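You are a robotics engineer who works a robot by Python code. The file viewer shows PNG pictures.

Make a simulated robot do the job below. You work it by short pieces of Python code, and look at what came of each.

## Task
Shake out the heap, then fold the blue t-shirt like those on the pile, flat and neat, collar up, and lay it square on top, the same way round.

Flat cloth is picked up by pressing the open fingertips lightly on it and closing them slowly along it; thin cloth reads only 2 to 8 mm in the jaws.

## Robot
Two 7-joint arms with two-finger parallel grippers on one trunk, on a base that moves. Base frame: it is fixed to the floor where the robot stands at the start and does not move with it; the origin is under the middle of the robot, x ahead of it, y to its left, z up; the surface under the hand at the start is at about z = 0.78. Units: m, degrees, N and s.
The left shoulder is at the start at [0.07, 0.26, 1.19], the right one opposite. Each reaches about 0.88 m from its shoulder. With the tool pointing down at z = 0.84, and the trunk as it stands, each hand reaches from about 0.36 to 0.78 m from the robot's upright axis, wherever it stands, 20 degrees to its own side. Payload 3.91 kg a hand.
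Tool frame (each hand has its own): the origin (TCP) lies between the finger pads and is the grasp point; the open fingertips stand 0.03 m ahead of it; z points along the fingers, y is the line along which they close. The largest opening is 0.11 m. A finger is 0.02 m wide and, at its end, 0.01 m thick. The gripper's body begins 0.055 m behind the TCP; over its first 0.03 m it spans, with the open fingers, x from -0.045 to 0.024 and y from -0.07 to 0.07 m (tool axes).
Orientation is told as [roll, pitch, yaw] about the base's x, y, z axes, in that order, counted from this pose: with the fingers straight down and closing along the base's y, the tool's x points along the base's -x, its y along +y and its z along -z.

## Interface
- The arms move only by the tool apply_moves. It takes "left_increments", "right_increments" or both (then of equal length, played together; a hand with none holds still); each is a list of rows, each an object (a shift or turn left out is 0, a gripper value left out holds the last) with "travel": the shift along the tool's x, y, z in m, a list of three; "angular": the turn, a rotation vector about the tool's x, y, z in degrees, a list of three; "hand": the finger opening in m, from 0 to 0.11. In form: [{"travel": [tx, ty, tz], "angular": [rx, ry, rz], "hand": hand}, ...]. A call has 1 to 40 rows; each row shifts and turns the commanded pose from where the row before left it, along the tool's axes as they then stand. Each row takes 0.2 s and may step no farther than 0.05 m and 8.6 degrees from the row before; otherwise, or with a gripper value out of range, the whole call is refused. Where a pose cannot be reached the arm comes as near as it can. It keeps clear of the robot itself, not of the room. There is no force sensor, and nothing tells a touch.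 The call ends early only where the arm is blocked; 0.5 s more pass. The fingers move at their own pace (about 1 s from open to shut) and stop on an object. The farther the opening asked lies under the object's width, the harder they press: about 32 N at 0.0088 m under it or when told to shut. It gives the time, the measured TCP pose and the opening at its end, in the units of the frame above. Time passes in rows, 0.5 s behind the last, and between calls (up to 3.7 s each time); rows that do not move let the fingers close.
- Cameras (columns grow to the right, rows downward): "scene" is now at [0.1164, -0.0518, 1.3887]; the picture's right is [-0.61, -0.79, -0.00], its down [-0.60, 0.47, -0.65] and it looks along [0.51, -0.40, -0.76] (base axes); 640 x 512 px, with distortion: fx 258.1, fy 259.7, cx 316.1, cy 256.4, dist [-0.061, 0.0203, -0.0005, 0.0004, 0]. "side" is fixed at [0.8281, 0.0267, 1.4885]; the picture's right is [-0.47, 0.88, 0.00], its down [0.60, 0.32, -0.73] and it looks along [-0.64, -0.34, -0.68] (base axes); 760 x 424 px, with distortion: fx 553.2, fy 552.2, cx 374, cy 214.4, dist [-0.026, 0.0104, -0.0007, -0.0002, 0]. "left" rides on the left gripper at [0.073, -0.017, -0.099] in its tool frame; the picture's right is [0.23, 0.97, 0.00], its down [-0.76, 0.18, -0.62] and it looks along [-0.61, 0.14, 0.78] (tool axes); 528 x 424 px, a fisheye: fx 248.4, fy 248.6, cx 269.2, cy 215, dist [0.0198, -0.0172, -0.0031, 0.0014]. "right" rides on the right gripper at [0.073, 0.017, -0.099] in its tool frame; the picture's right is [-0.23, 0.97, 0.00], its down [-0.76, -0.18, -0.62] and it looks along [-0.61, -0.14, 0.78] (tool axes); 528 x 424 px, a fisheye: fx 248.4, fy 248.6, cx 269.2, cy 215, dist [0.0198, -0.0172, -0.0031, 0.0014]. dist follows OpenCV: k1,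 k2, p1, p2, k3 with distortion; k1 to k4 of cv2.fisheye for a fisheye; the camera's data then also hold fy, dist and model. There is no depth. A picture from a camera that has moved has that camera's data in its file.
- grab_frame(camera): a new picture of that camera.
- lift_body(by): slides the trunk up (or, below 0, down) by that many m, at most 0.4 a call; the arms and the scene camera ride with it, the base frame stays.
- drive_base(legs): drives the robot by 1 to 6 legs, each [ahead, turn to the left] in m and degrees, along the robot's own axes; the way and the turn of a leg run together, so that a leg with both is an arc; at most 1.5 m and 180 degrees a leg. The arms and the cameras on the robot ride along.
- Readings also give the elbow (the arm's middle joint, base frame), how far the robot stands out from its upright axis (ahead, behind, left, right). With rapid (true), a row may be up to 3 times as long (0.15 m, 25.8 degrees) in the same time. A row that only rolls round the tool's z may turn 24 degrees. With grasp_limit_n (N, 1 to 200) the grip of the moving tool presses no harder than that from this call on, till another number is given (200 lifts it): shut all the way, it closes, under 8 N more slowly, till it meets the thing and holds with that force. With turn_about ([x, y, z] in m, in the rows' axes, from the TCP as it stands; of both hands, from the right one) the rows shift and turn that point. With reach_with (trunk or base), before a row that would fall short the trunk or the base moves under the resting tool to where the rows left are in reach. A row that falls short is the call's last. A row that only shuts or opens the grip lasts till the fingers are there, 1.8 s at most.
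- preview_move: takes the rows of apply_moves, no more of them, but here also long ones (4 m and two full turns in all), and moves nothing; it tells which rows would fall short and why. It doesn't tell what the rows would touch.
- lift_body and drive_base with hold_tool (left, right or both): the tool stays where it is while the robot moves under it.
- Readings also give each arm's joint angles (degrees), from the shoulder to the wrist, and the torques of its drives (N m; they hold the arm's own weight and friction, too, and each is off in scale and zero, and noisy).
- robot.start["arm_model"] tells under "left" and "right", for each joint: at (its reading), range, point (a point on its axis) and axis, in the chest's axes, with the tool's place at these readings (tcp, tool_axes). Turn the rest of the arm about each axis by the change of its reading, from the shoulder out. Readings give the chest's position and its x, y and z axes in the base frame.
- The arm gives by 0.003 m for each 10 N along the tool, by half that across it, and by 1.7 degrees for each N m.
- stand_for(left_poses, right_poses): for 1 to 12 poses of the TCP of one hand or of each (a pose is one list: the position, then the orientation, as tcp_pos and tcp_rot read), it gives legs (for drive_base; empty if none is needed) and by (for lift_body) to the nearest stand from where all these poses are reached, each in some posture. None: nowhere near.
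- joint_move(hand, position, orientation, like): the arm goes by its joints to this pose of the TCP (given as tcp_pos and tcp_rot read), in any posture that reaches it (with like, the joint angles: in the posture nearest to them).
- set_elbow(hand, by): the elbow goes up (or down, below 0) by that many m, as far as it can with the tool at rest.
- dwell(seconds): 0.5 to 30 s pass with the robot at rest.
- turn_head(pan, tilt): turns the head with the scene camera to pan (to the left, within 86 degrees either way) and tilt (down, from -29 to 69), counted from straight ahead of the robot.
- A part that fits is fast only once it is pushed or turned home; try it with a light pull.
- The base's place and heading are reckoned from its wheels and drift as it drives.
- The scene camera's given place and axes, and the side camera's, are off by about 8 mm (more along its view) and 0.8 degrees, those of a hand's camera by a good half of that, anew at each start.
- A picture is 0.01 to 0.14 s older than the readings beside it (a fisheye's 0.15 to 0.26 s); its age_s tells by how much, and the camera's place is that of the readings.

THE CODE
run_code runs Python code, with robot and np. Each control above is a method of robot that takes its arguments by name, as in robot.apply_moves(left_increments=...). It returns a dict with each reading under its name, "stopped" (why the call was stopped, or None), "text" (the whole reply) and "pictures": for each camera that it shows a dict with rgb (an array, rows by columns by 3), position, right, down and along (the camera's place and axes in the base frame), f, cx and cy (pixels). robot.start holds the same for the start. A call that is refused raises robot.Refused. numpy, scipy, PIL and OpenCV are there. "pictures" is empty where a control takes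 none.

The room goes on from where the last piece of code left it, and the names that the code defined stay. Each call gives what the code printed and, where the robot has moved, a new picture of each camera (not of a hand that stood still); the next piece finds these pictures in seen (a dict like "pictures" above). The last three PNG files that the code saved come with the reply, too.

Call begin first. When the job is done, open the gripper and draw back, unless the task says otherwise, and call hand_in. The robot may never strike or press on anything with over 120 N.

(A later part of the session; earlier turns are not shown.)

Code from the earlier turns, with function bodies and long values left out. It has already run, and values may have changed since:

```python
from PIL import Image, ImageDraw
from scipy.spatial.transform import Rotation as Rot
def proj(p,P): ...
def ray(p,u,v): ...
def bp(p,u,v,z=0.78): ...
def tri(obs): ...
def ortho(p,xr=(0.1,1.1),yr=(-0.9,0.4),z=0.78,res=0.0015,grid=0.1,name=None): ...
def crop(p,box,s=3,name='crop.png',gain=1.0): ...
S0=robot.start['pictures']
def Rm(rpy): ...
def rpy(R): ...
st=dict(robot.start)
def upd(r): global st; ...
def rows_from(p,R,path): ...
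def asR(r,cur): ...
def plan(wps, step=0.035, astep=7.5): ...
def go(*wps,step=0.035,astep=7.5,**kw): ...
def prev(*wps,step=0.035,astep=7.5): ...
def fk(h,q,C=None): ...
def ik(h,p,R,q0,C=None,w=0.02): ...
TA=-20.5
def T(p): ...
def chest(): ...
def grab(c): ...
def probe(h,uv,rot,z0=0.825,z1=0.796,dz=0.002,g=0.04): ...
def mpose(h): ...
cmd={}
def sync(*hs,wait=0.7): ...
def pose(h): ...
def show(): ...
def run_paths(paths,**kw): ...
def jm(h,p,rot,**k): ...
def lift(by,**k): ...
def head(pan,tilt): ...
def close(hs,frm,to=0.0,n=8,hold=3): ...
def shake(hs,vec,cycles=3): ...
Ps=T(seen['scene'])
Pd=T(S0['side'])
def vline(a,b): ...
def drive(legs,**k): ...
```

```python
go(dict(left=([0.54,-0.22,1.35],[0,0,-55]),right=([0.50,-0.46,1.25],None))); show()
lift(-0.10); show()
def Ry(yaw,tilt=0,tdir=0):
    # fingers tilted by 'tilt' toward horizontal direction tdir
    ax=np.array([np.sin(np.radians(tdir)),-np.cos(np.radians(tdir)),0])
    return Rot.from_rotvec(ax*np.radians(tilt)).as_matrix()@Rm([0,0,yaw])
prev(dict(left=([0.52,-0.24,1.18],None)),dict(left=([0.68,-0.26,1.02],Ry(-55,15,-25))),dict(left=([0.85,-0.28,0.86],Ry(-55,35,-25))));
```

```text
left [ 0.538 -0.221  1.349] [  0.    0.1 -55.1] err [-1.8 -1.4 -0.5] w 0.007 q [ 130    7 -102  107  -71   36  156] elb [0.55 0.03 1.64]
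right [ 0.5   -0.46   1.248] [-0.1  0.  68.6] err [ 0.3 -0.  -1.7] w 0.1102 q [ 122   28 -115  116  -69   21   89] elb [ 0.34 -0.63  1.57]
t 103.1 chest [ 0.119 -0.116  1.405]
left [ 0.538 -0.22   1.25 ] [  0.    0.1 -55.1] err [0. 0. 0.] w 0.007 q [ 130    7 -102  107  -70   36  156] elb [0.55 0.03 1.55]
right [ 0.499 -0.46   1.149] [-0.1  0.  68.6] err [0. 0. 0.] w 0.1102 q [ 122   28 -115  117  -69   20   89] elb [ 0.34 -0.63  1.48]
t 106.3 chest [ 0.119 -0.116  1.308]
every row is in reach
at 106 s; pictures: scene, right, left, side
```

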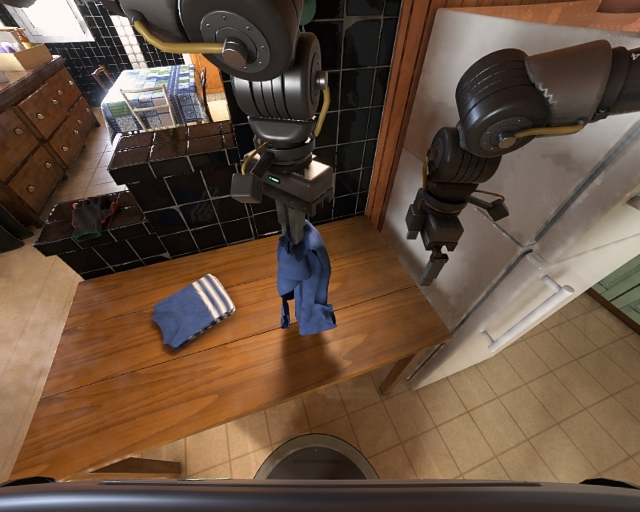

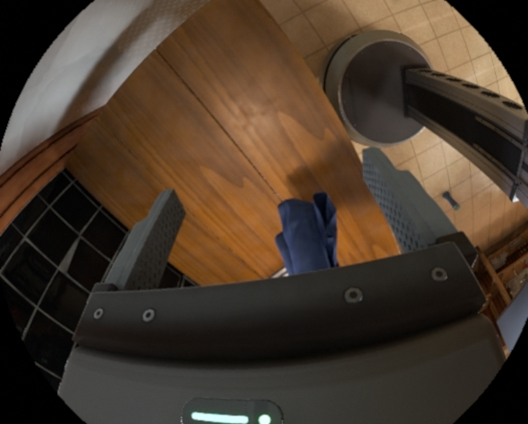

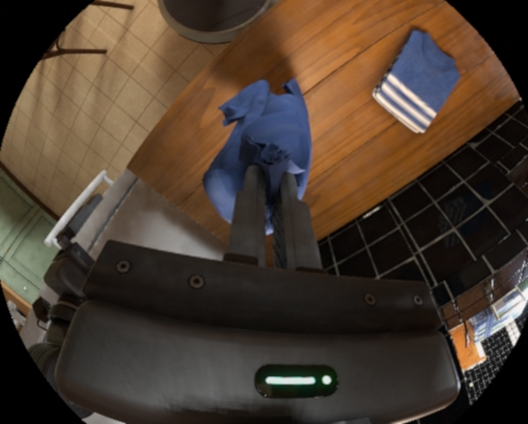

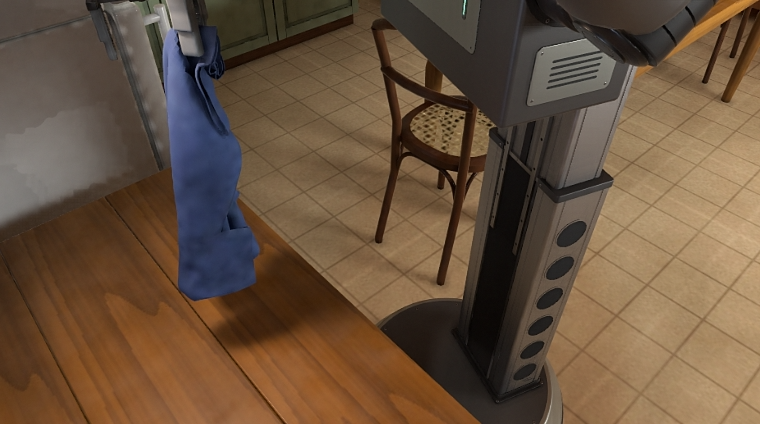

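```python
go(dict(left=([0.50,-0.22,1.21],None)),dict(left=([0.54,-0.23,1.16],None)),dict(left=([0.68,-0.27,1.02],Ry(-55,15,-25))),dict(left=([0.84,-0.30,0.85],Ry(-55,35,-25))),step=0.025)
go(dict(left=(None,None,0.06),n=4))
go(dict(left=([0.80,-0.24,0.98],Ry(-55,25,-25),0.08)),dict(left=([0.60,0.08,1.10],[0,0,-90])))
upd(robot.dwell(seconds=0.5)); show()
def look(c='scene',name='a.png',xr=(0.38,1.02),yr=(-0.68,0.05),z=0.785,res=0.0008,gain=1.3,grid=0.05):
    p=grab(c) if isinstance(c,str) else c
    q=dict(p); q['rgb']=np.clip(p['rgb']*gain,0,255).astype(np.uint8)
    ortho(q,xr=xr,yr=yr,z=z,res=res,grid=grid,name=name); return p
look('scene','a.png'); look('side','b.png',gain=1.6);
```

```text
left [0.599 0.078 1.098] [ -0.2   0.  -89.8] err [-1.  -2.3 -2.1] w 0.0801 q [ 120   53 -120  135  -74   10   97] elb [0.57 0.31 1.42]
right [ 0.5   -0.461  1.149] [-0.1  0.  68.6] err [ 1.  -0.5  0.5] w 0.1102 q [ 122   28 -115  116  -69   20   89] elb [ 0.34 -0.63  1.48]
t 118.2 chest [ 0.119 -0.115  1.308]
at 118 s; pictures: scene, left, side, a.png, b.png
```

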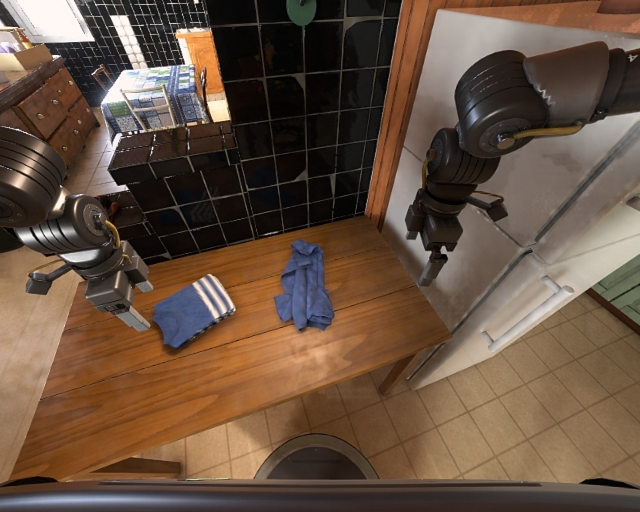

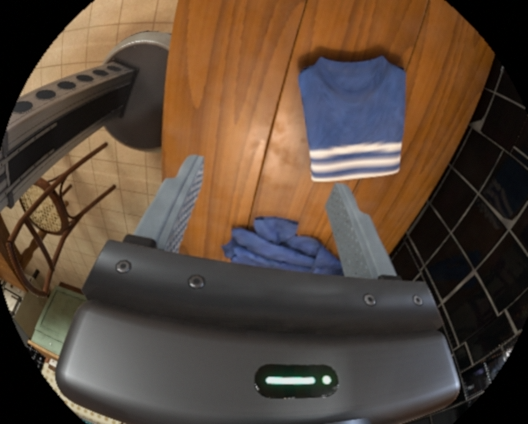

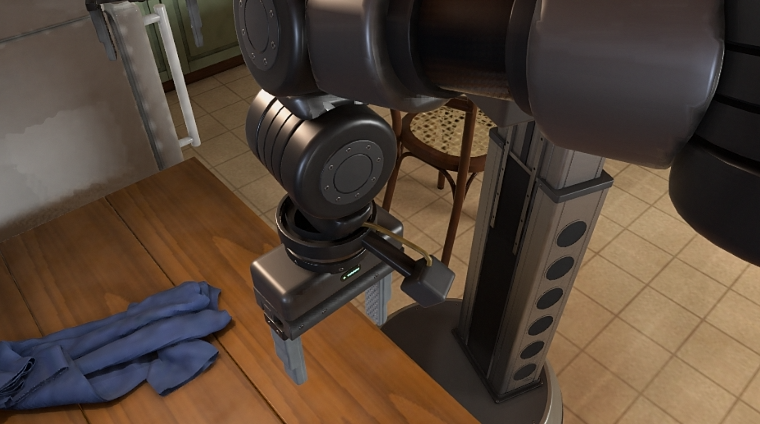

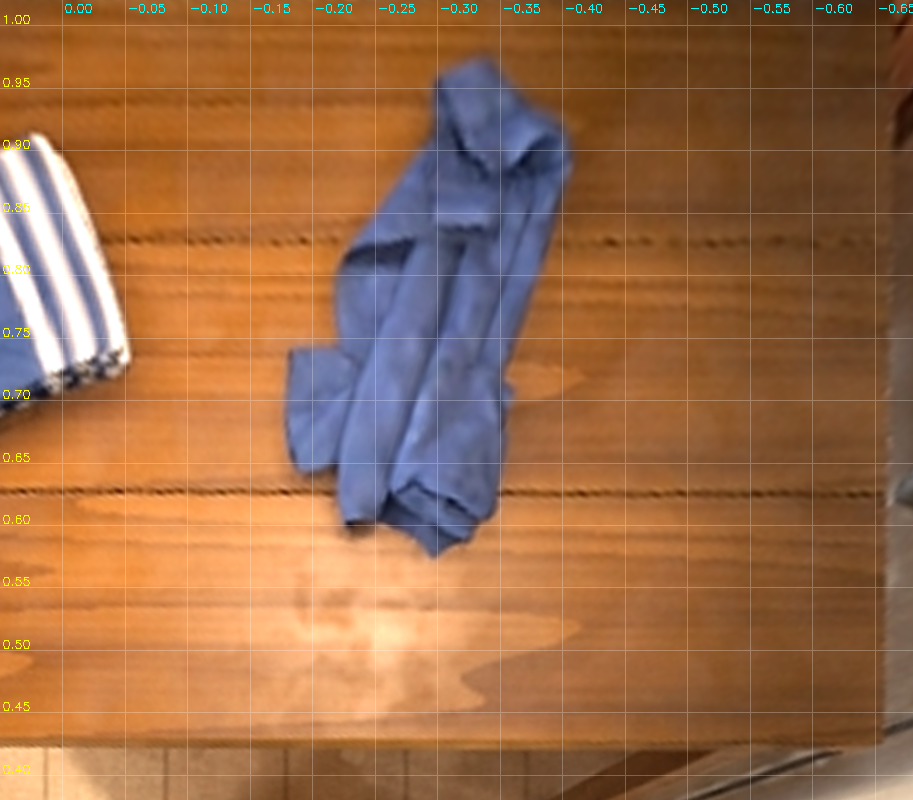

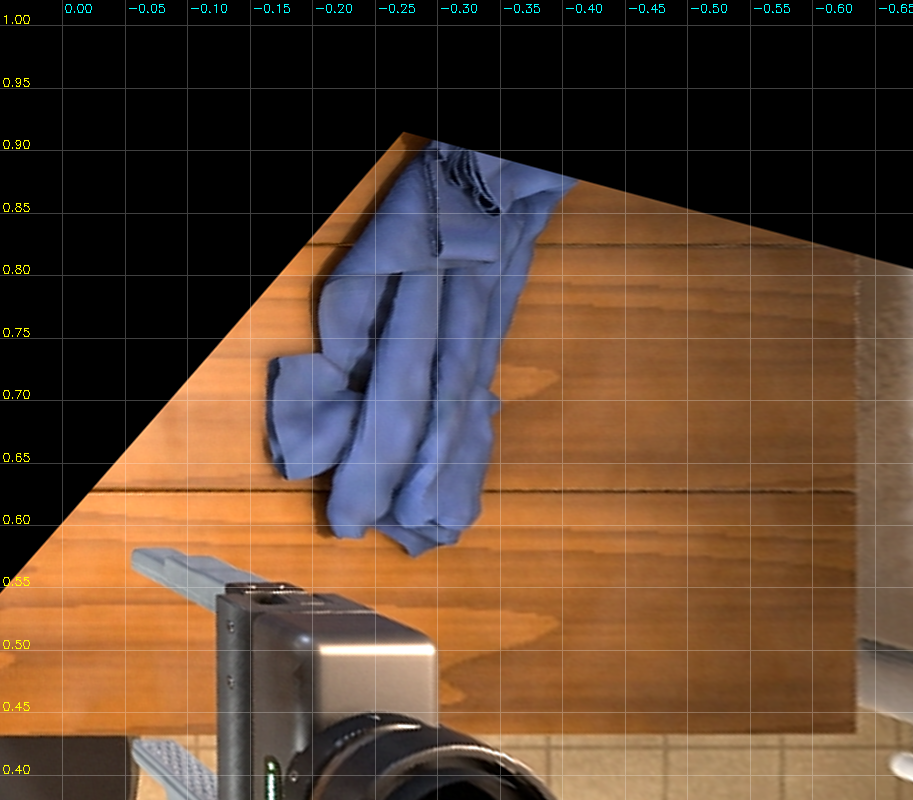

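```python
lift(-0.07)
go(dict(right=([0.63,-0.31,0.93],[0,0,60])))
upd(robot.dwell(seconds=0.5))
PE=grab('right'); crop(PE,(100,30,430,290),3,'a.png',1.5)
go(dict(right=([0.60,-0.29,0.89],Ry(25,25,20))))
upd(robot.dwell(seconds=0.5))
PF=grab('right'); crop(PF,(100,30,430,290),3,'b.png',1.5)
show()
```

```text
left [0.599 0.077 1.029] [ -0.1   0.  -89.8] err [-0.8 -0.9  0.3] w 0.0801 q [ 122   53 -120  135  -75   11   98] elb [0.57 0.3  1.35]
right [ 0.599 -0.289  0.89 ] [ -2.4 -24.8  25.5] err [-1.5  0.6 -0.1] w 0.1102 q [  90   10 -112  104  -54  -25  136] elb [ 0.44 -0.54  1.22]
t 124.9 chest [ 0.119 -0.115  1.233]
at 125 s; pictures: scene, right, left, side, a.png, b.png
```

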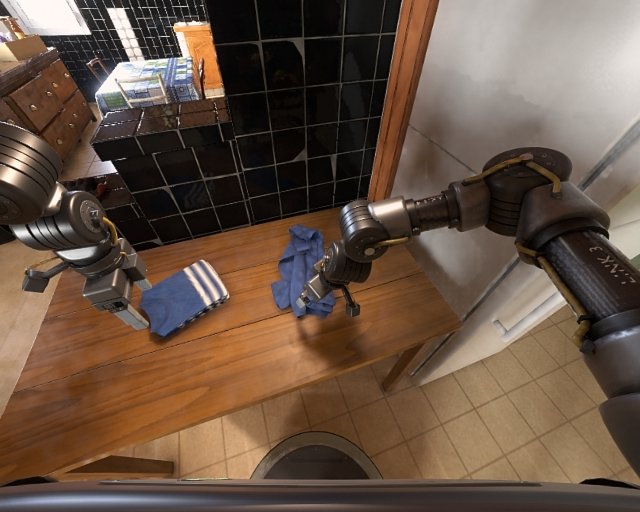

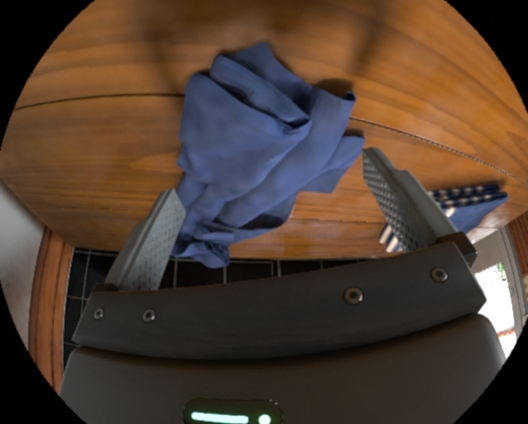

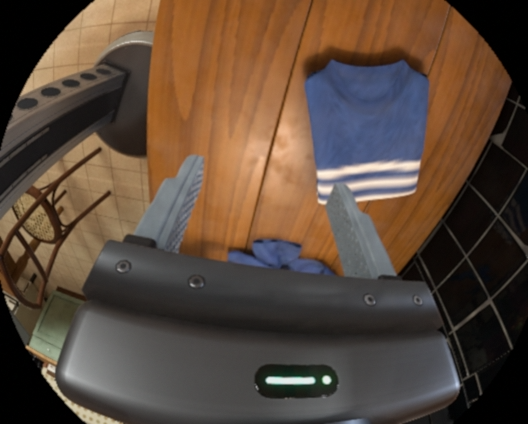

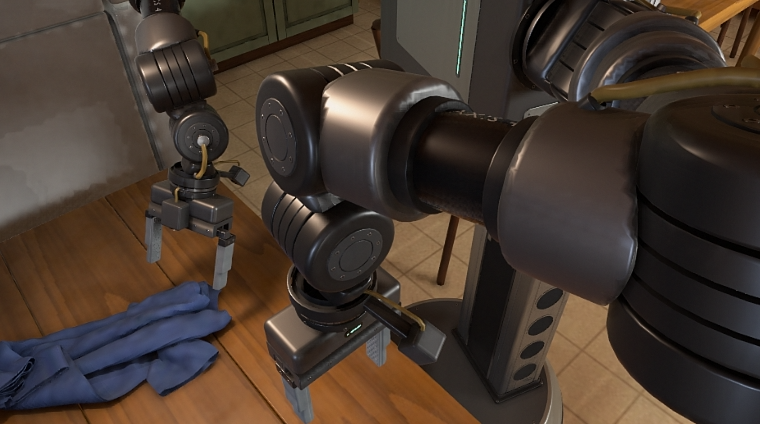

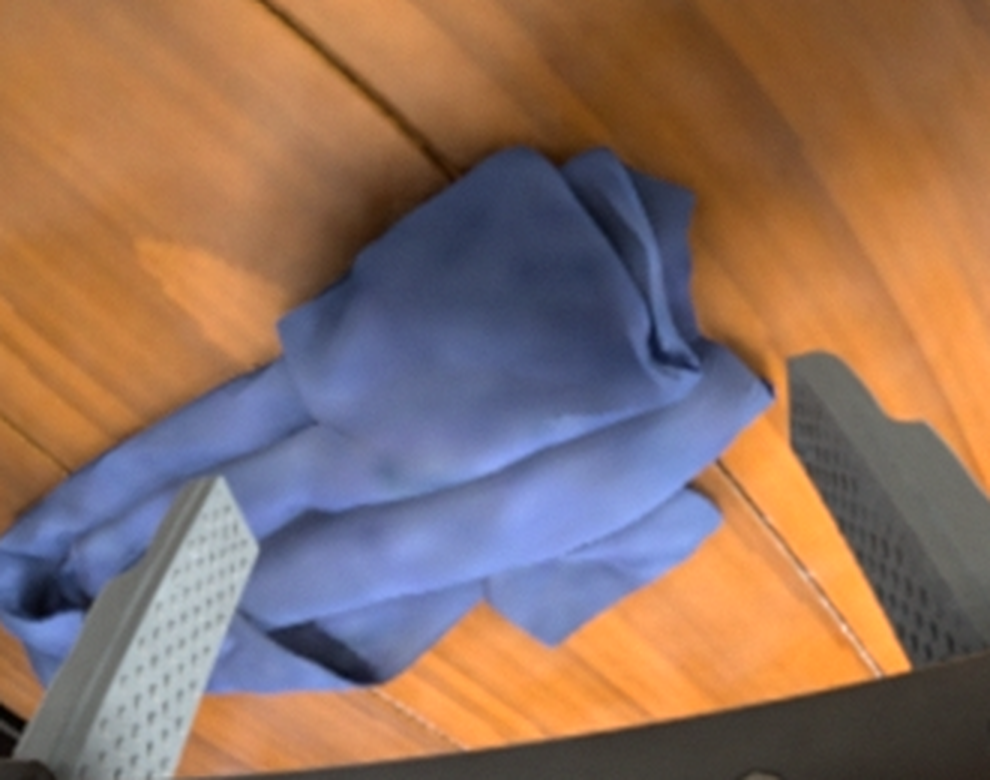

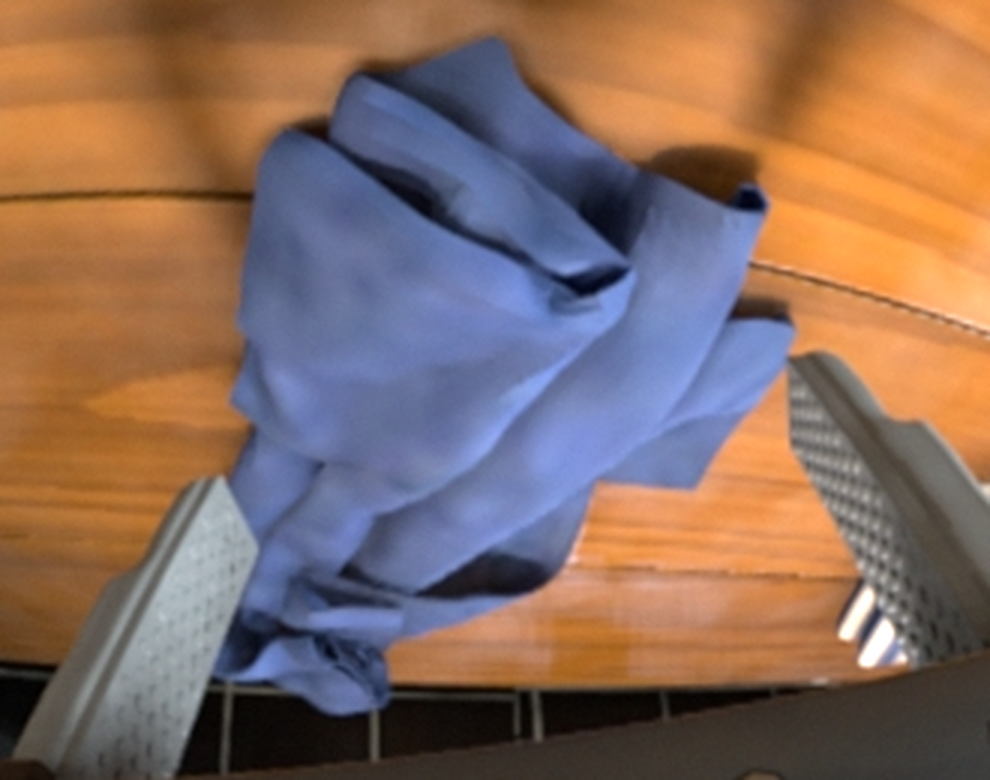

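```python
def c3(x,y): return (100+x/3,30+y/3)
for n,a,b in[('Rsl top',(515,150),(285,132)),('Rsl bot',(278,325),(233,402)),('fold',(700,370),(632,270)),('fold2',(605,150),(355,73)),('peakR',(693,192),(497,38)),('peakL',(773,395),(765,200)),('Lsl top',(720,520),(790,325)),('Lsl bot',(553,645),(697,488))]:
    print(n,tri([(PE,*c3(*a)),(PF,*c3(*b))]))
look(PE,'a.png',xr=(0.53,0.80),yr=(-0.42,-0.12),z=0.805,res=0.0004,gain=1.5,grid=0.02);
```

```text
Rsl top (array([ 0.6  , -0.341,  0.779]), [array([-0.3, -1. ]), array([1.2, 0.6])])
Rsl bot (array([ 0.696, -0.357,  0.793]), [array([-0.7, -1.5]), array([1.5, 0.7])])
fold (array([ 0.599, -0.257,  0.821]), [array([-0.3, -0.5]), array([0.7, 0.4])])
fold2 (array([ 0.577, -0.323,  0.787]), [array([-0.6, -1.8]), array([2.3, 1.2])])
peakR (array([ 0.564, -0.293,  0.785]), [array([-0.6, -1.3]), array([1.8, 1. ])])
peakL (array([ 0.586, -0.22 ,  0.797]), [array([-0.6, -0.8]), array([1.3, 0.7])])
Lsl top (array([ 0.633, -0.182,  0.79 ]), [array([-0.9, -1.1]), array([1.6, 0.9])])
Lsl bot (array([ 0.728, -0.175,  0.793]), [array([-0., -0.]), array([0., 0.])])
at 125 s; pictures: a.png
```

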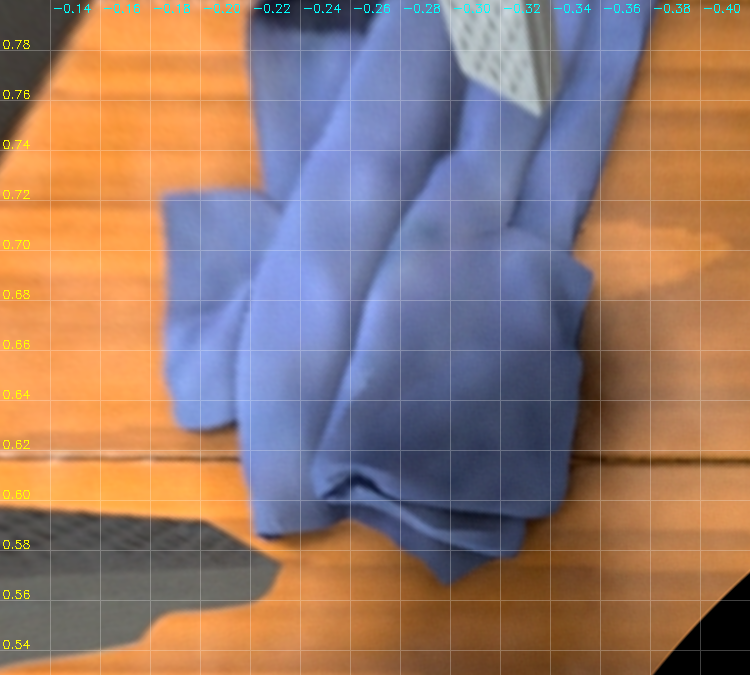

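```python
go(dict(right=([0.627,-0.342,0.88],Ry(85,8,90),0.07),left=([0.62,-0.10,0.98],None,0.07)))
go(dict(left=([0.657,-0.192,0.88],Ry(-90,8,-90),0.07)))
go(dict(left=([0.657,-0.195,0.812],None),right=([0.627,-0.342,0.812],None),step=0.015),dict(left=(None,),n=2))
show()
a=grab('left');b=grab('right')
Image.fromarray(np.hstack([np.clip(a['rgb'][40:300,120:420]*1.5,0,255),np.clip(b['rgb'][40:300,120:420]*1.5,0,255)]).astype(np.uint8)).resize((1200,520),Image.LANCZOS).save('a.png')
close(['left','right'],0.07)
go(dict(left=([0.65,-0.17,0.87],None),right=([0.627,-0.39,0.87],None),step=0.02)); show()
```

```text
left [ 0.654 -0.195  0.812] [  0.6  -8.2 -90.3] err [-2.6 -0.2  0.3] w 0.0705 q [  87   13 -121   88  -51   -3   93] elb [0.64 0.04 1.2 ]
right [ 0.626 -0.341  0.814] [ 0.3 -7.8 85.1] err [-0.7  0.6  1.7] w 0.0701 q [  88    2 -125   73  -49   12   61] elb [ 0.46 -0.49  1.21]
t 130.0 chest [ 0.118 -0.114  1.235]
left [ 0.646 -0.173  0.87 ] [  0.1  -8.1 -90.1] err [-3.8 -2.9 -0.5] w 0.004 q [  93   18 -117   98  -56   -2   98] elb [0.65 0.07 1.24]
right [ 0.629 -0.392  0.87 ] [ 0.6 -8.1 85. ] err [ 1.9 -2.1 -0.1] w 0.0043 q [  95    9 -124   78  -52   16   58] elb [ 0.45 -0.54  1.25]
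t 136.1 chest [ 0.119 -0.116  1.234]
at 136 s; pictures: scene, right, left, side, a.png
```

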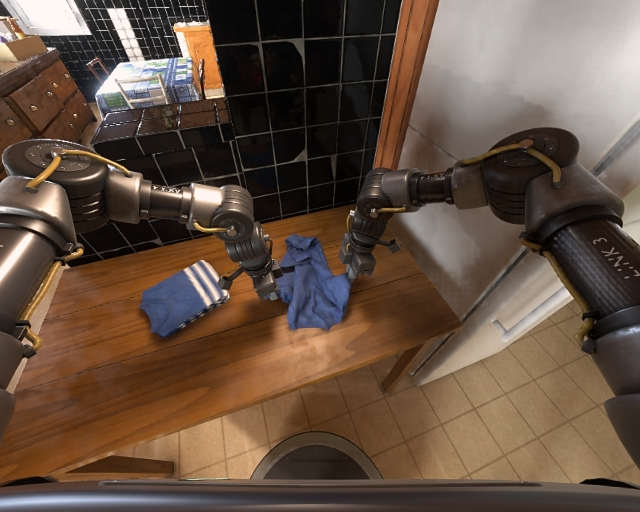

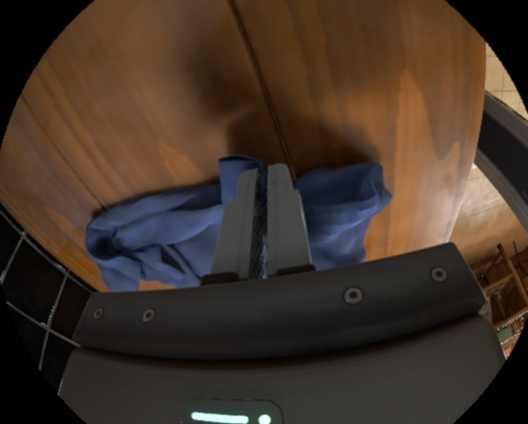

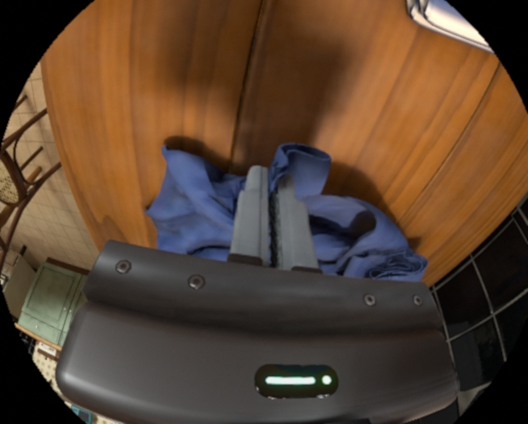

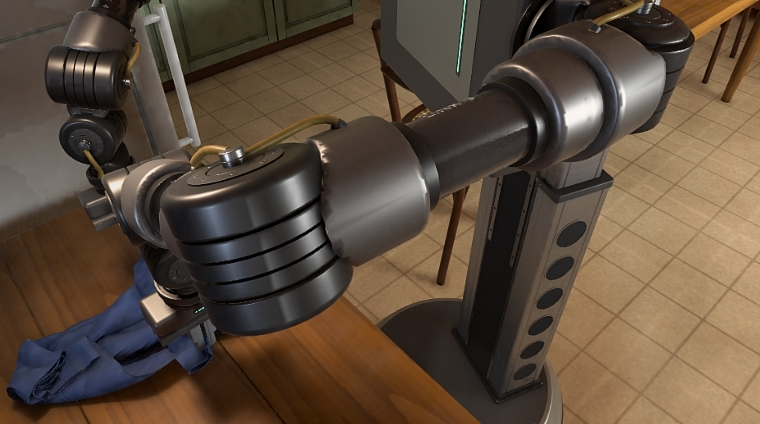

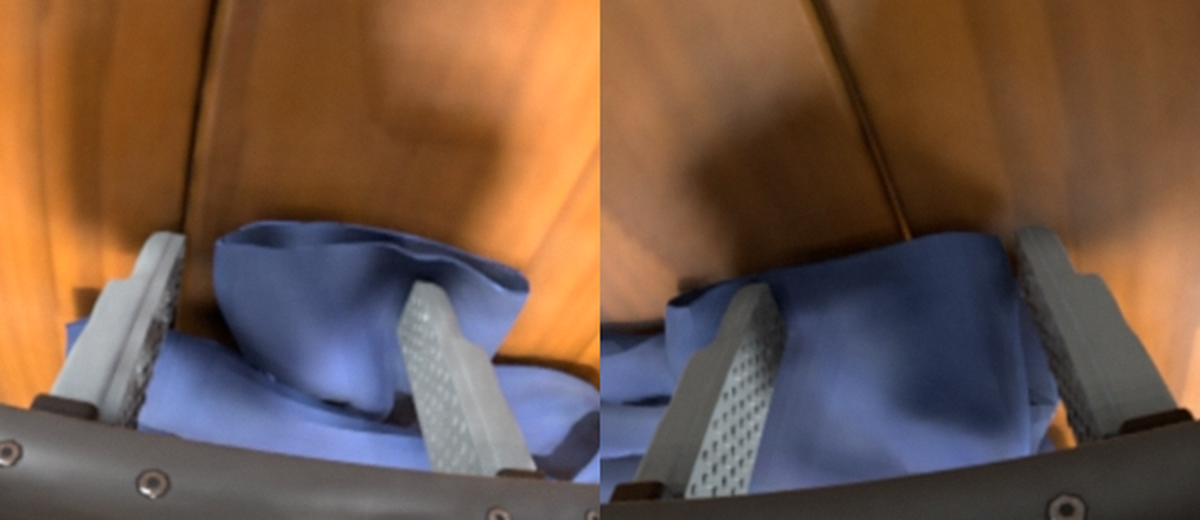

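```python
def RB(x,y,z):
    c,R=chest(); a=np.arctan2(R[1,0],R[0,0]); return np.array([c[0]+x*np.cos(a)-y*np.sin(a),c[1]+x*np.sin(a)+y*np.cos(a),z])
HD=st['robot x, y, heading'][2]-TA; print(HD)
go(dict(left=(RB(0.54,0.19,1.08),[0,0,HD-90]),right=(RB(0.54,-0.12,1.08),[0,0,HD+90]),step=0.03))
lift(0.17)
go(dict(left=(RB(0.52,0.21,1.30),None),right=(RB(0.52,-0.13,1.30),None),step=0.02))
head(3,45); upd(robot.dwell(seconds=1)); show()
crop(grab('scene'),(200,180,440,400),4,'a.png',1.5)
```

```text
-19.299999999999997
left [ 0.68  -0.089  1.301] [   0.1    0.  -109.5] err [ 0.9 -0.5  1. ] w 0.004 q [ 128   24 -119  103  -71   30   74] elb [0.59 0.14 1.61]
right [ 0.568 -0.409  1.299] [-0.1  0.  70.8] err [ 0.3  0.9 -0.6] w 0.0043 q [ 126   15 -116   99  -69   31   82] elb [ 0.37 -0.55  1.61]
t 146.8 chest [ 0.12  -0.115  1.405]
at 147 s; pictures: scene, right, left, side, a.png
```

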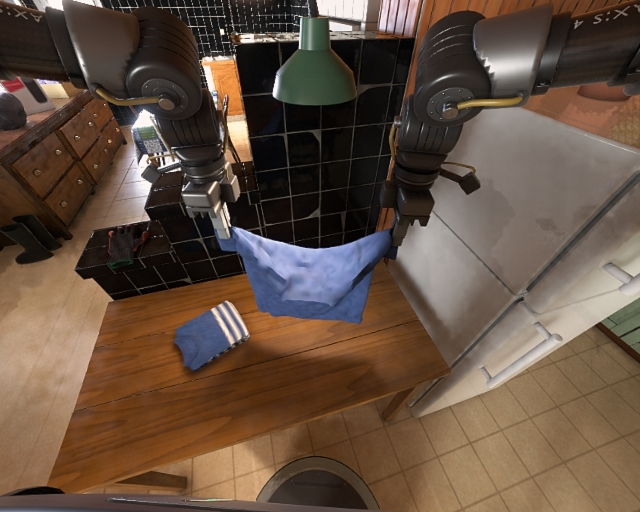

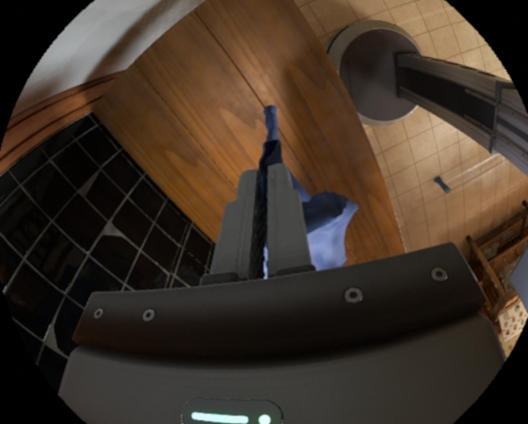

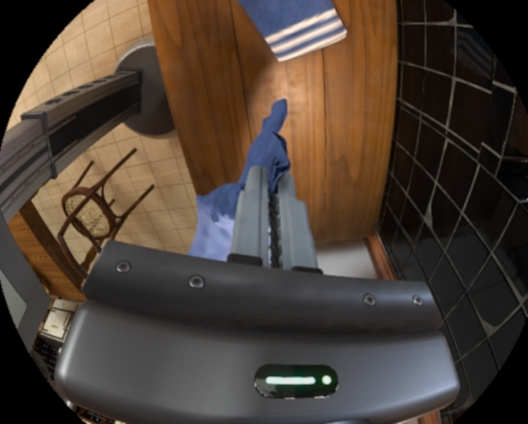

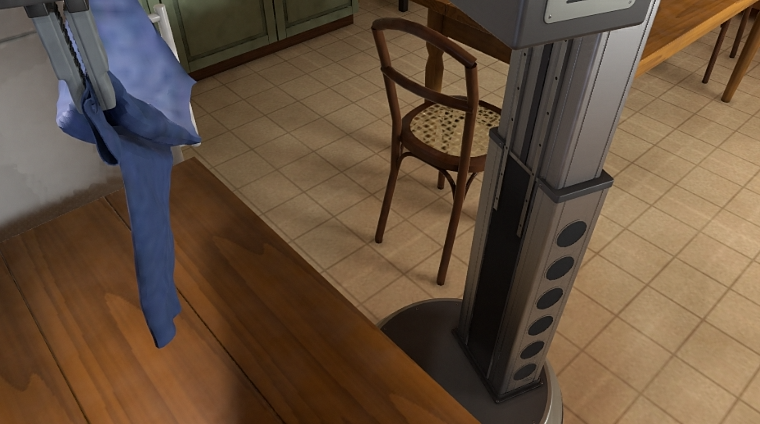

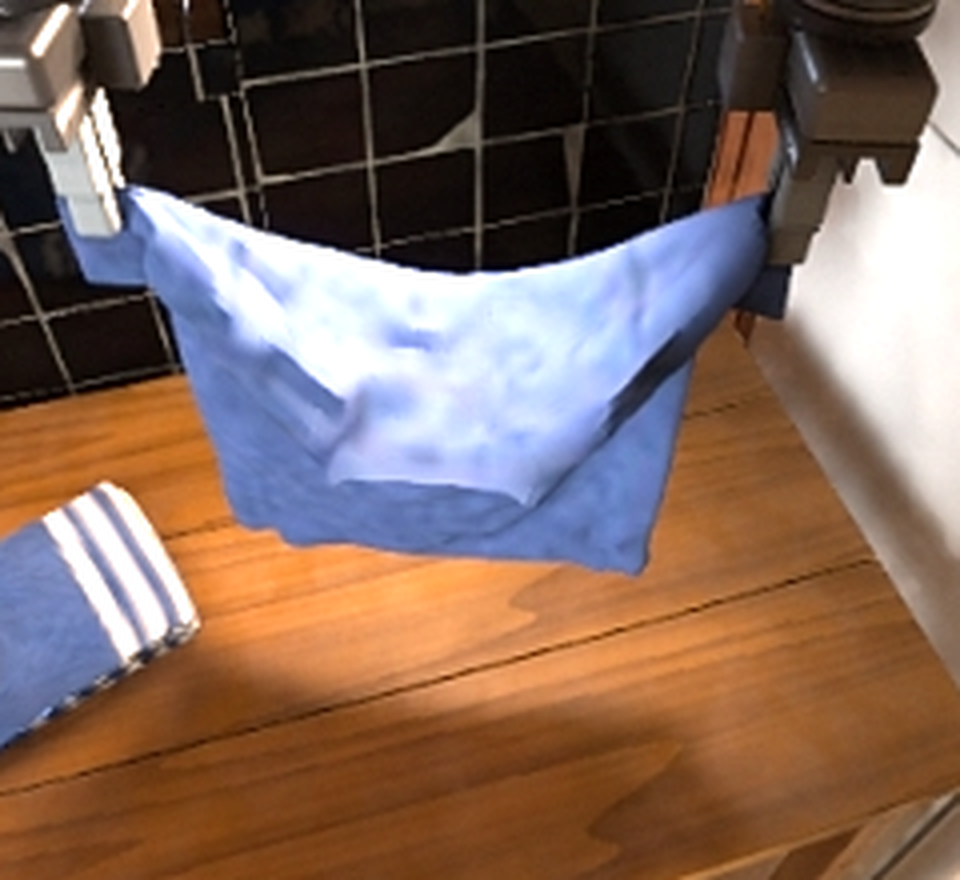

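```python
go(dict(left=(RB(0.52,0.215,1.32),None),right=(RB(0.52,-0.135,1.32),None),step=0.02))
shake(['left','right'],[0,0,-0.10],3)
d=RB(0.06,0,0)-RB(0,0,0)
shake(['left','right'],-d,2)
upd(robot.dwell(seconds=2)); show()
Ps=grab('scene'); crop(Ps,(200,180,440,400),4,'a.png',1.1)
```

```text
off left [-0.012  0.006  0.008] 0.8
  off right [-0.01   0.007  0.008] 0.8
  off left [ 0.011 -0.005 -0.005] 0.1
  off right [ 0.003 -0.001 -0.004] 0.2
left [ 0.691 -0.087  1.317] [   0.     0.  -109.5] err [ 8.9 -4.7 -3.4] w 0.004 q [ 129   24 -120   99  -72   32   71] elb [0.58 0.13 1.61]
right [ 0.568 -0.414  1.317] [-0.2 -0.2 70.8] err [ 0.9 -0.4 -2.8] w 0.0043 q [ 127   15 -115   98  -71   33   80] elb [ 0.36 -0.55  1.62]
t 157.0 chest [ 0.119 -0.115  1.405]
at 158 s; pictures: scene, right, left, side, a.png
```

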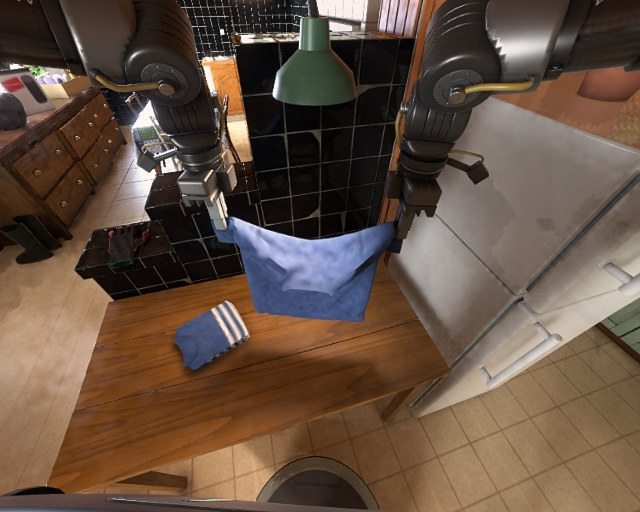

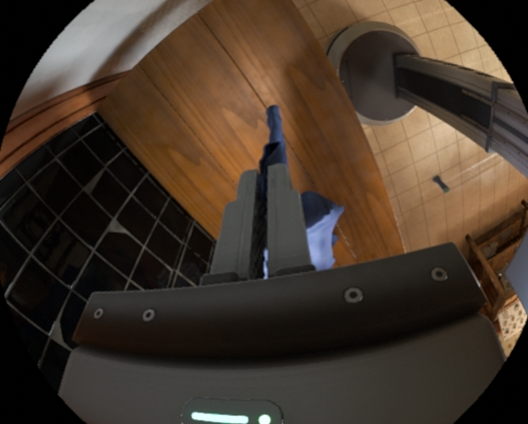

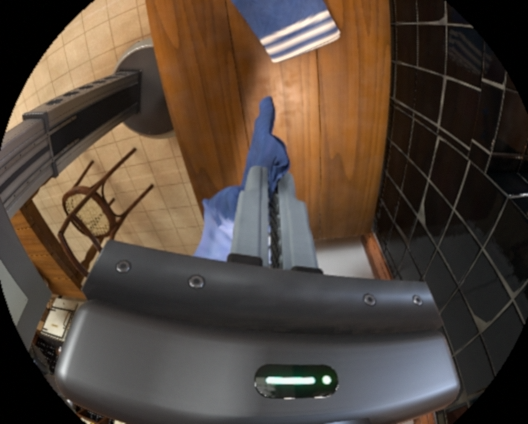

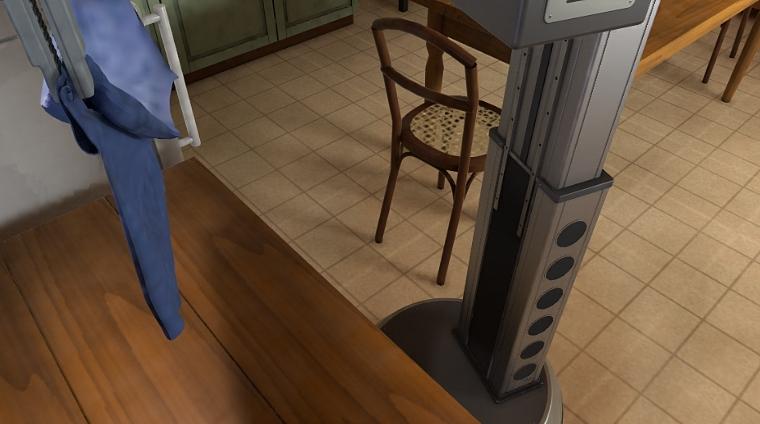

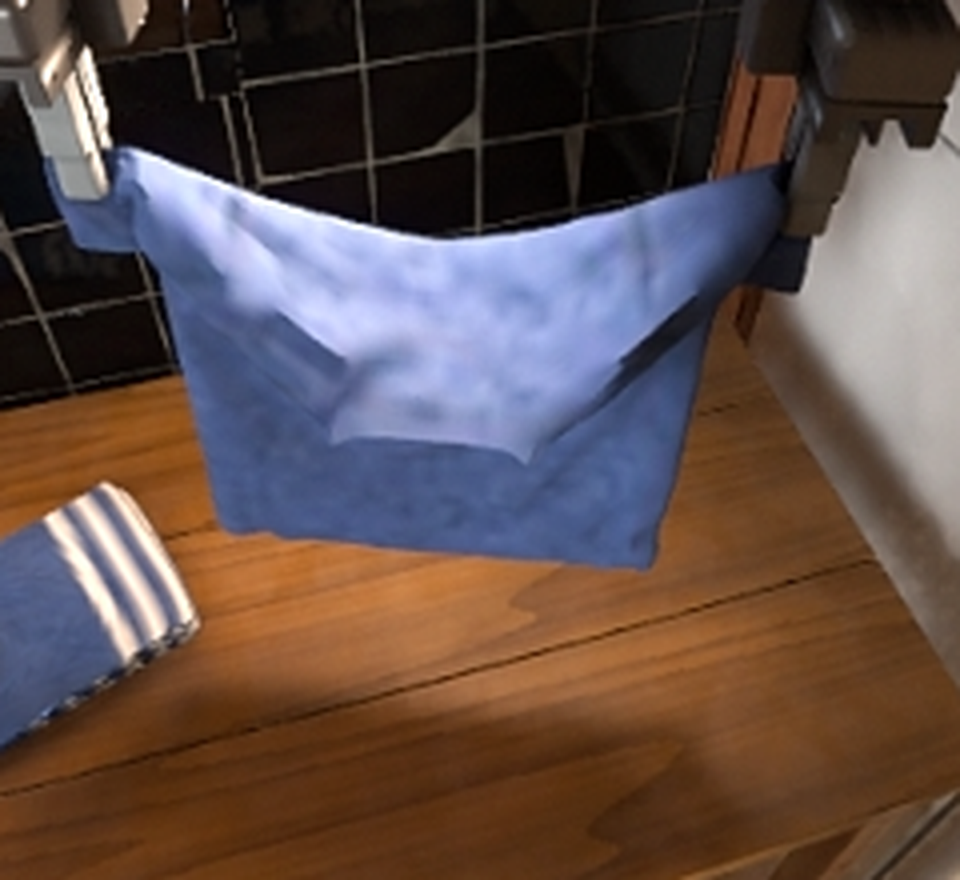

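```python
sync()
Pd=grab('side')
print('hem L',tri([(Ps,255.5,313),(Pd,172,339)]))
print('peak L',tri([(Ps,283,290),(Pd,179,134)]),'peak R',tri([(Ps,332,295),(Pd,178,79)]))
def chk(h,p,R,cz=None,q0=None,C=None):
    c,cR=chest() if C is None else C; c=c.copy()
    if cz: c[2]=cz
    q,e,a,pts,mx=ik(h,np.array(p,float),asR(R,None),np.array(st[h+'_joint angles']) if q0 is None else q0,(c,cR))
    print(h,np.round(p,3),'q',q.round(0),'e',round(e,3),round(a,1),'mx',round(mx,2),'elb',pts[3].round(2),'wr',pts[5].round(2))
ax=np.radians(72); a=np.array([np.cos(ax),np.sin(ax),0]); nrm=np.array([np.sin(ax),-np.cos(ax),0])
cen=np.array([0.665,-0.325,0])
for s,z in((0.22,1.16),(0.05,1.0),(-0.13,0.83)):
    c=cen+a*s+[0,0,z]
    chk('left',c-nrm*0.175,[0,0,-65],1.23); chk('right',c+nrm*0.175,Ry(130,25,-18),1.23)
```

```text
hem L (array([ 0.7  , -0.102,  0.962]), [array([ 0.2, -0.4]), array([1.1, 0.3])])
peak L (array([ 0.604, -0.182,  1.157]), [array([-0.5,  1.3]), array([-2.8, -1.3])]) peak R (array([ 0.555, -0.278,  1.163]), [array([-0.6,  1.8]), array([-3.3, -1.8])])
left [ 0.567 -0.062  1.16 ] q [ 138.   29. -114.  128.  -66.   34.  141.] e 0.0 0.0 mx 0.82 elb [0.55 0.18 1.48] wr [ 0.57 -0.06  1.35]
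right [ 0.899 -0.17   1.16 ] q [ 111.  -23. -118.   37.  -49.   15.   11.] e 0.062 20.3 mx 1.0 elb [ 0.46 -0.32  1.34] wr [ 0.73 -0.22  1.3 ]
left [ 0.514 -0.223  1.   ] q [ 113.    2. -111.  116.  -62.   12.  157.] e 0.0 0.0 mx 0.91 elb [ 0.6  -0.02  1.37] wr [ 0.51 -0.22  1.19]
right [ 0.847 -0.332  1.   ] q [  98.  -23. -147.   28.  -43.   31.   15.] e 0.007 2.4 mx 1.0 elb [ 0.48 -0.34  1.25] wr [ 0.76 -0.31  1.17]
left [ 0.458 -0.395  0.83 ] q [ 72. -23. -94.  62. -84. -16. 129.] e 0.002 0.9 mx 1.0 elb [ 0.51 -0.16  1.12] wr [ 0.46 -0.39  1.02]
right [ 0.791 -0.503  0.83 ] q [ 60.   2. -35.  33. -40. -55. -86.] e 0.0 0.0 mx 0.71 elb [ 0.42 -0.49  1.06] wr [ 0.71 -0.48  1.  ]
at 158 s; pictures: scene, side
```

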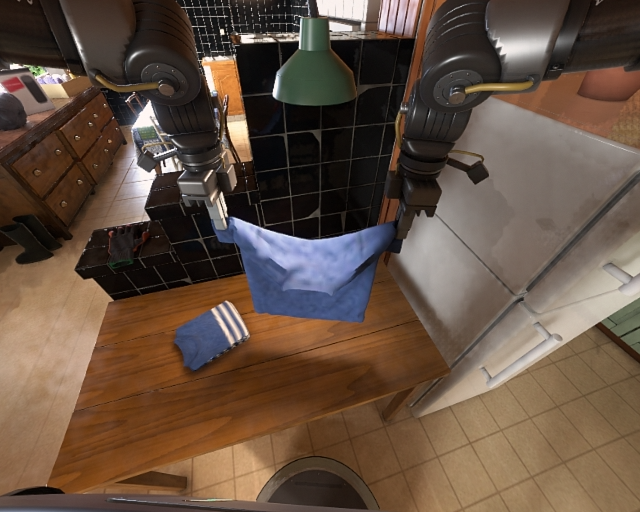

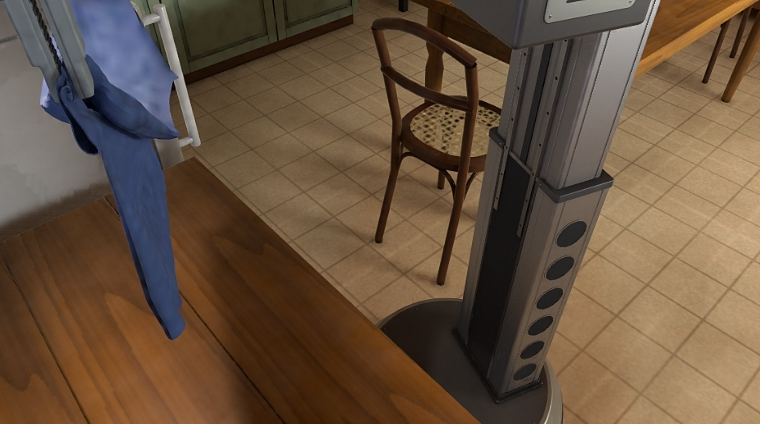

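```python
AL=22
def frame(al): 
    return np.array([np.cos(np.radians(al)),np.sin(np.radians(al)),0]),np.array([-np.sin(np.radians(al)),np.cos(np.radians(al)),0])
A_,N_=frame(AL); C0=np.array([0.465,-0.385,0])
def both(c,z,half,al,tilt=0,g=None,**k):
    a,n=frame(al); c=np.array([c[0],c[1],z])
    return dict(left=(c+n*half,Ry(al-90,tilt,al),g),right=(c-n*half,Ry(al+90,tilt,al),g),**k)
go(both(RB(0.52,0.03,0),1.30,0.175,HD))
lift(-0.12)
go(both(RB(0.52,0.02,0),1.18,0.175,0),both(RB(0.55,0.02,0),1.18,0.175,AL,10),step=0.025)
drive([[0.08,0]]); show()
prev(both(C0+A_*0.41,1.16,0.175,AL,25),both(C0+A_*0.41,1.13,0.175,AL,25),both(C0+A_*0.28,1.03,0.175,AL,20));
```

```text
off left [-0.006  0.004  0.004] 0.2
left [ 0.655 -0.141  1.179] [  9.9  -0.2 -67.6] err [0. 0. 0.] w 0.004 q [ 132   18 -111  125  -70   22  145] elb [0.64 0.07 1.52]
right [ 0.789 -0.463  1.179] [ -9.9   0.6 112.3] err [0. 0. 0.] w 0.0043 q [ 120    4 -128   64  -59   39   24] elb [ 0.49 -0.52  1.46]
t 168.4 chest [ 0.195 -0.14   1.285]
every row is in reach
at 169 s; pictures: scene, right, left, side
```

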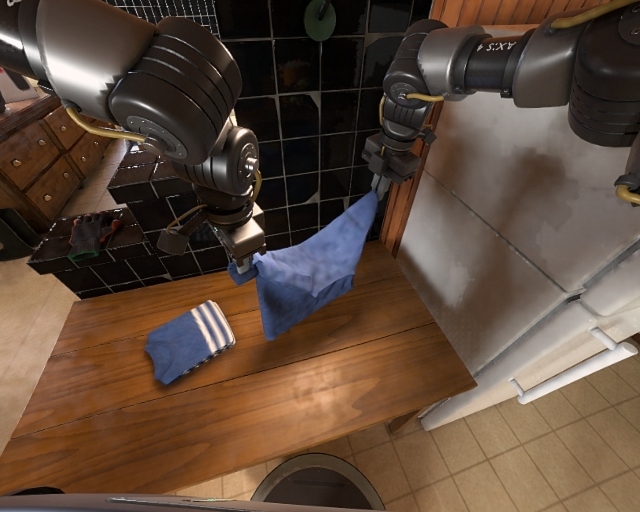

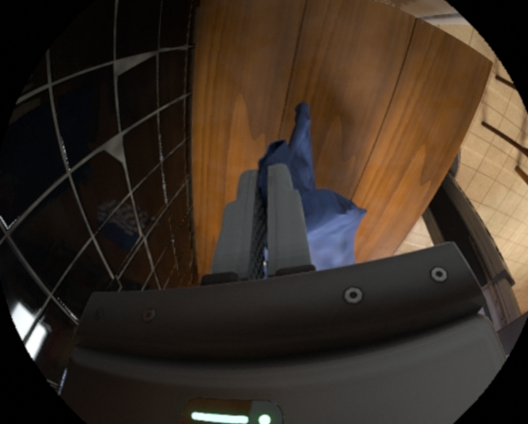

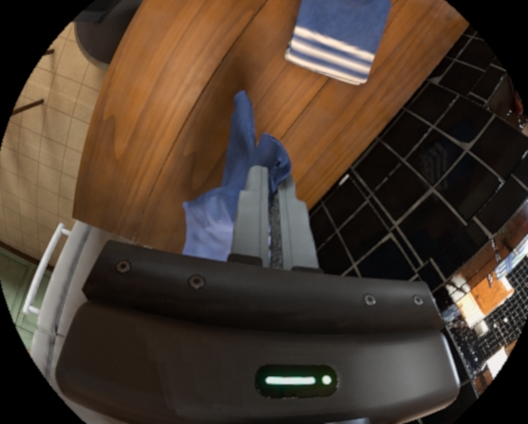

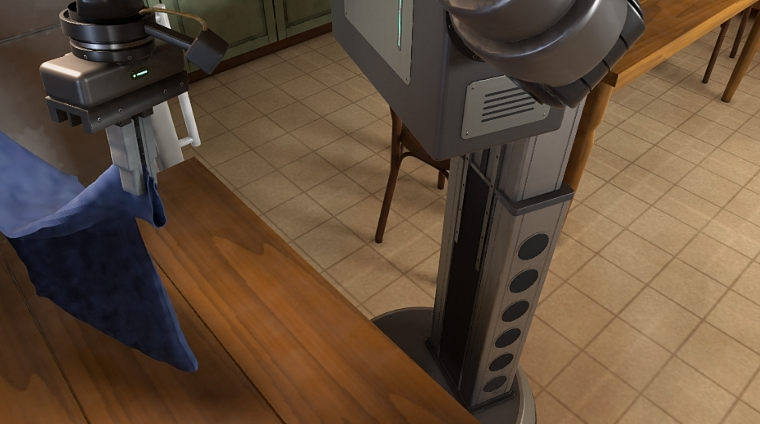

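```python
go(both(C0+A_*0.41,1.16,0.175,AL,25),step=0.02)
upd(robot.dwell(seconds=1))
go(both(C0+A_*0.40,1.125,0.175,AL,25),both(C0+A_*0.33,1.08,0.175,AL,22),both(C0+A_*0.26,1.02,0.175,AL,20),step=0.02)
show()
```

```text
left [ 0.639 -0.124  1.022] [ 20.2   0.  -67.9] err [-1.1  1.2  1.7] w 0.0039 q [ 114    4 -125  133  -69   -8  163] elb [ 0.68 -0.04  1.43]
right [ 0.772 -0.453  1.019] [-20.   -0.2 112. ] err [ 0.3 -2.9 -0.7] w 0.0043 q [ 104   15 -121   82  -46    7   30] elb [ 0.5  -0.6   1.36]
t 178.3 chest [ 0.195 -0.142  1.285]
at 179 s; pictures: scene, right, left, side
```

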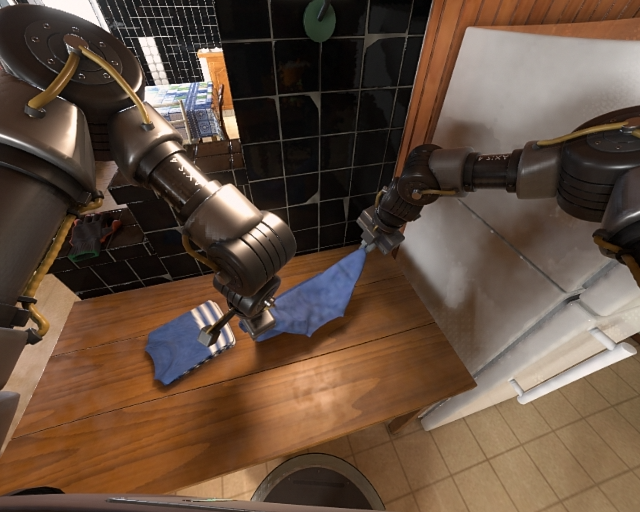

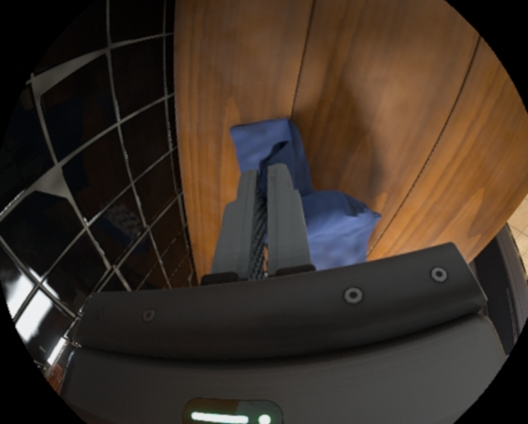

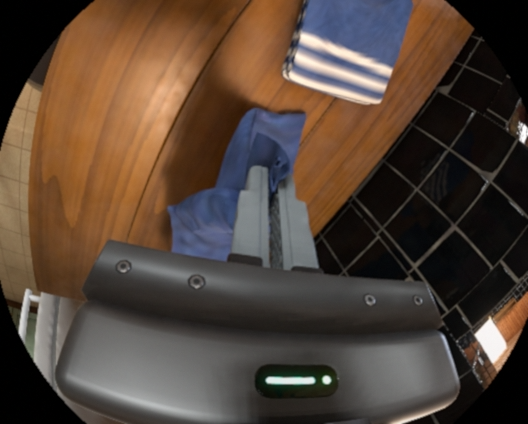

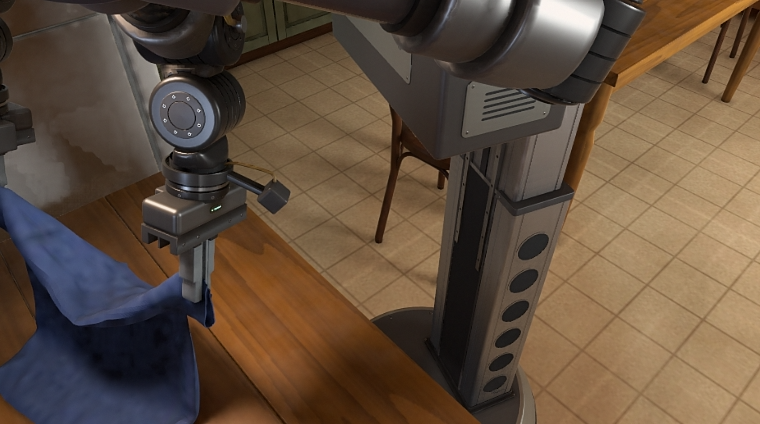

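```python
drive([[-0.09,0]],hold_tool='both'); show()
go(both(C0+A_*0.19,0.975,0.175,AL,12),both(C0+A_*0.14,0.955,0.175,AL,8),step=0.02); show()
```

```text
left [ 0.644 -0.127  1.022] [ 20.2   0.  -68. ] err [0. 0. 0.] w 0.0039 q [ 113    7 -127  114  -66   -4  142] elb [0.61 0.02 1.41]
right [ 0.776 -0.455  1.019] [-20.1  -0.2 112.1] err [0. 0. 0.] w 0.0043 q [  99    4 -128   50  -44   26   19] elb [ 0.45 -0.5   1.33]
t 182.3 chest [ 0.115 -0.114  1.286]
left [ 0.529 -0.171  0.955] [  7.8   0.2 -68.1] err [-0.5 -0.7  0.2] w 0.0039 q [ 103    1 -123  118  -62   -6  154] elb [ 0.61 -0.03  1.36]
right [ 0.658 -0.495  0.955] [ -8.   -0.3 111.8] err [-2.2 -0.2  0. ] w 0.0043 q [  98   16 -126   73  -52   14   21] elb [ 0.42 -0.58  1.32]
t 184.4 chest [ 0.114 -0.114  1.288]
at 185 s; pictures: scene, right, left, side
```

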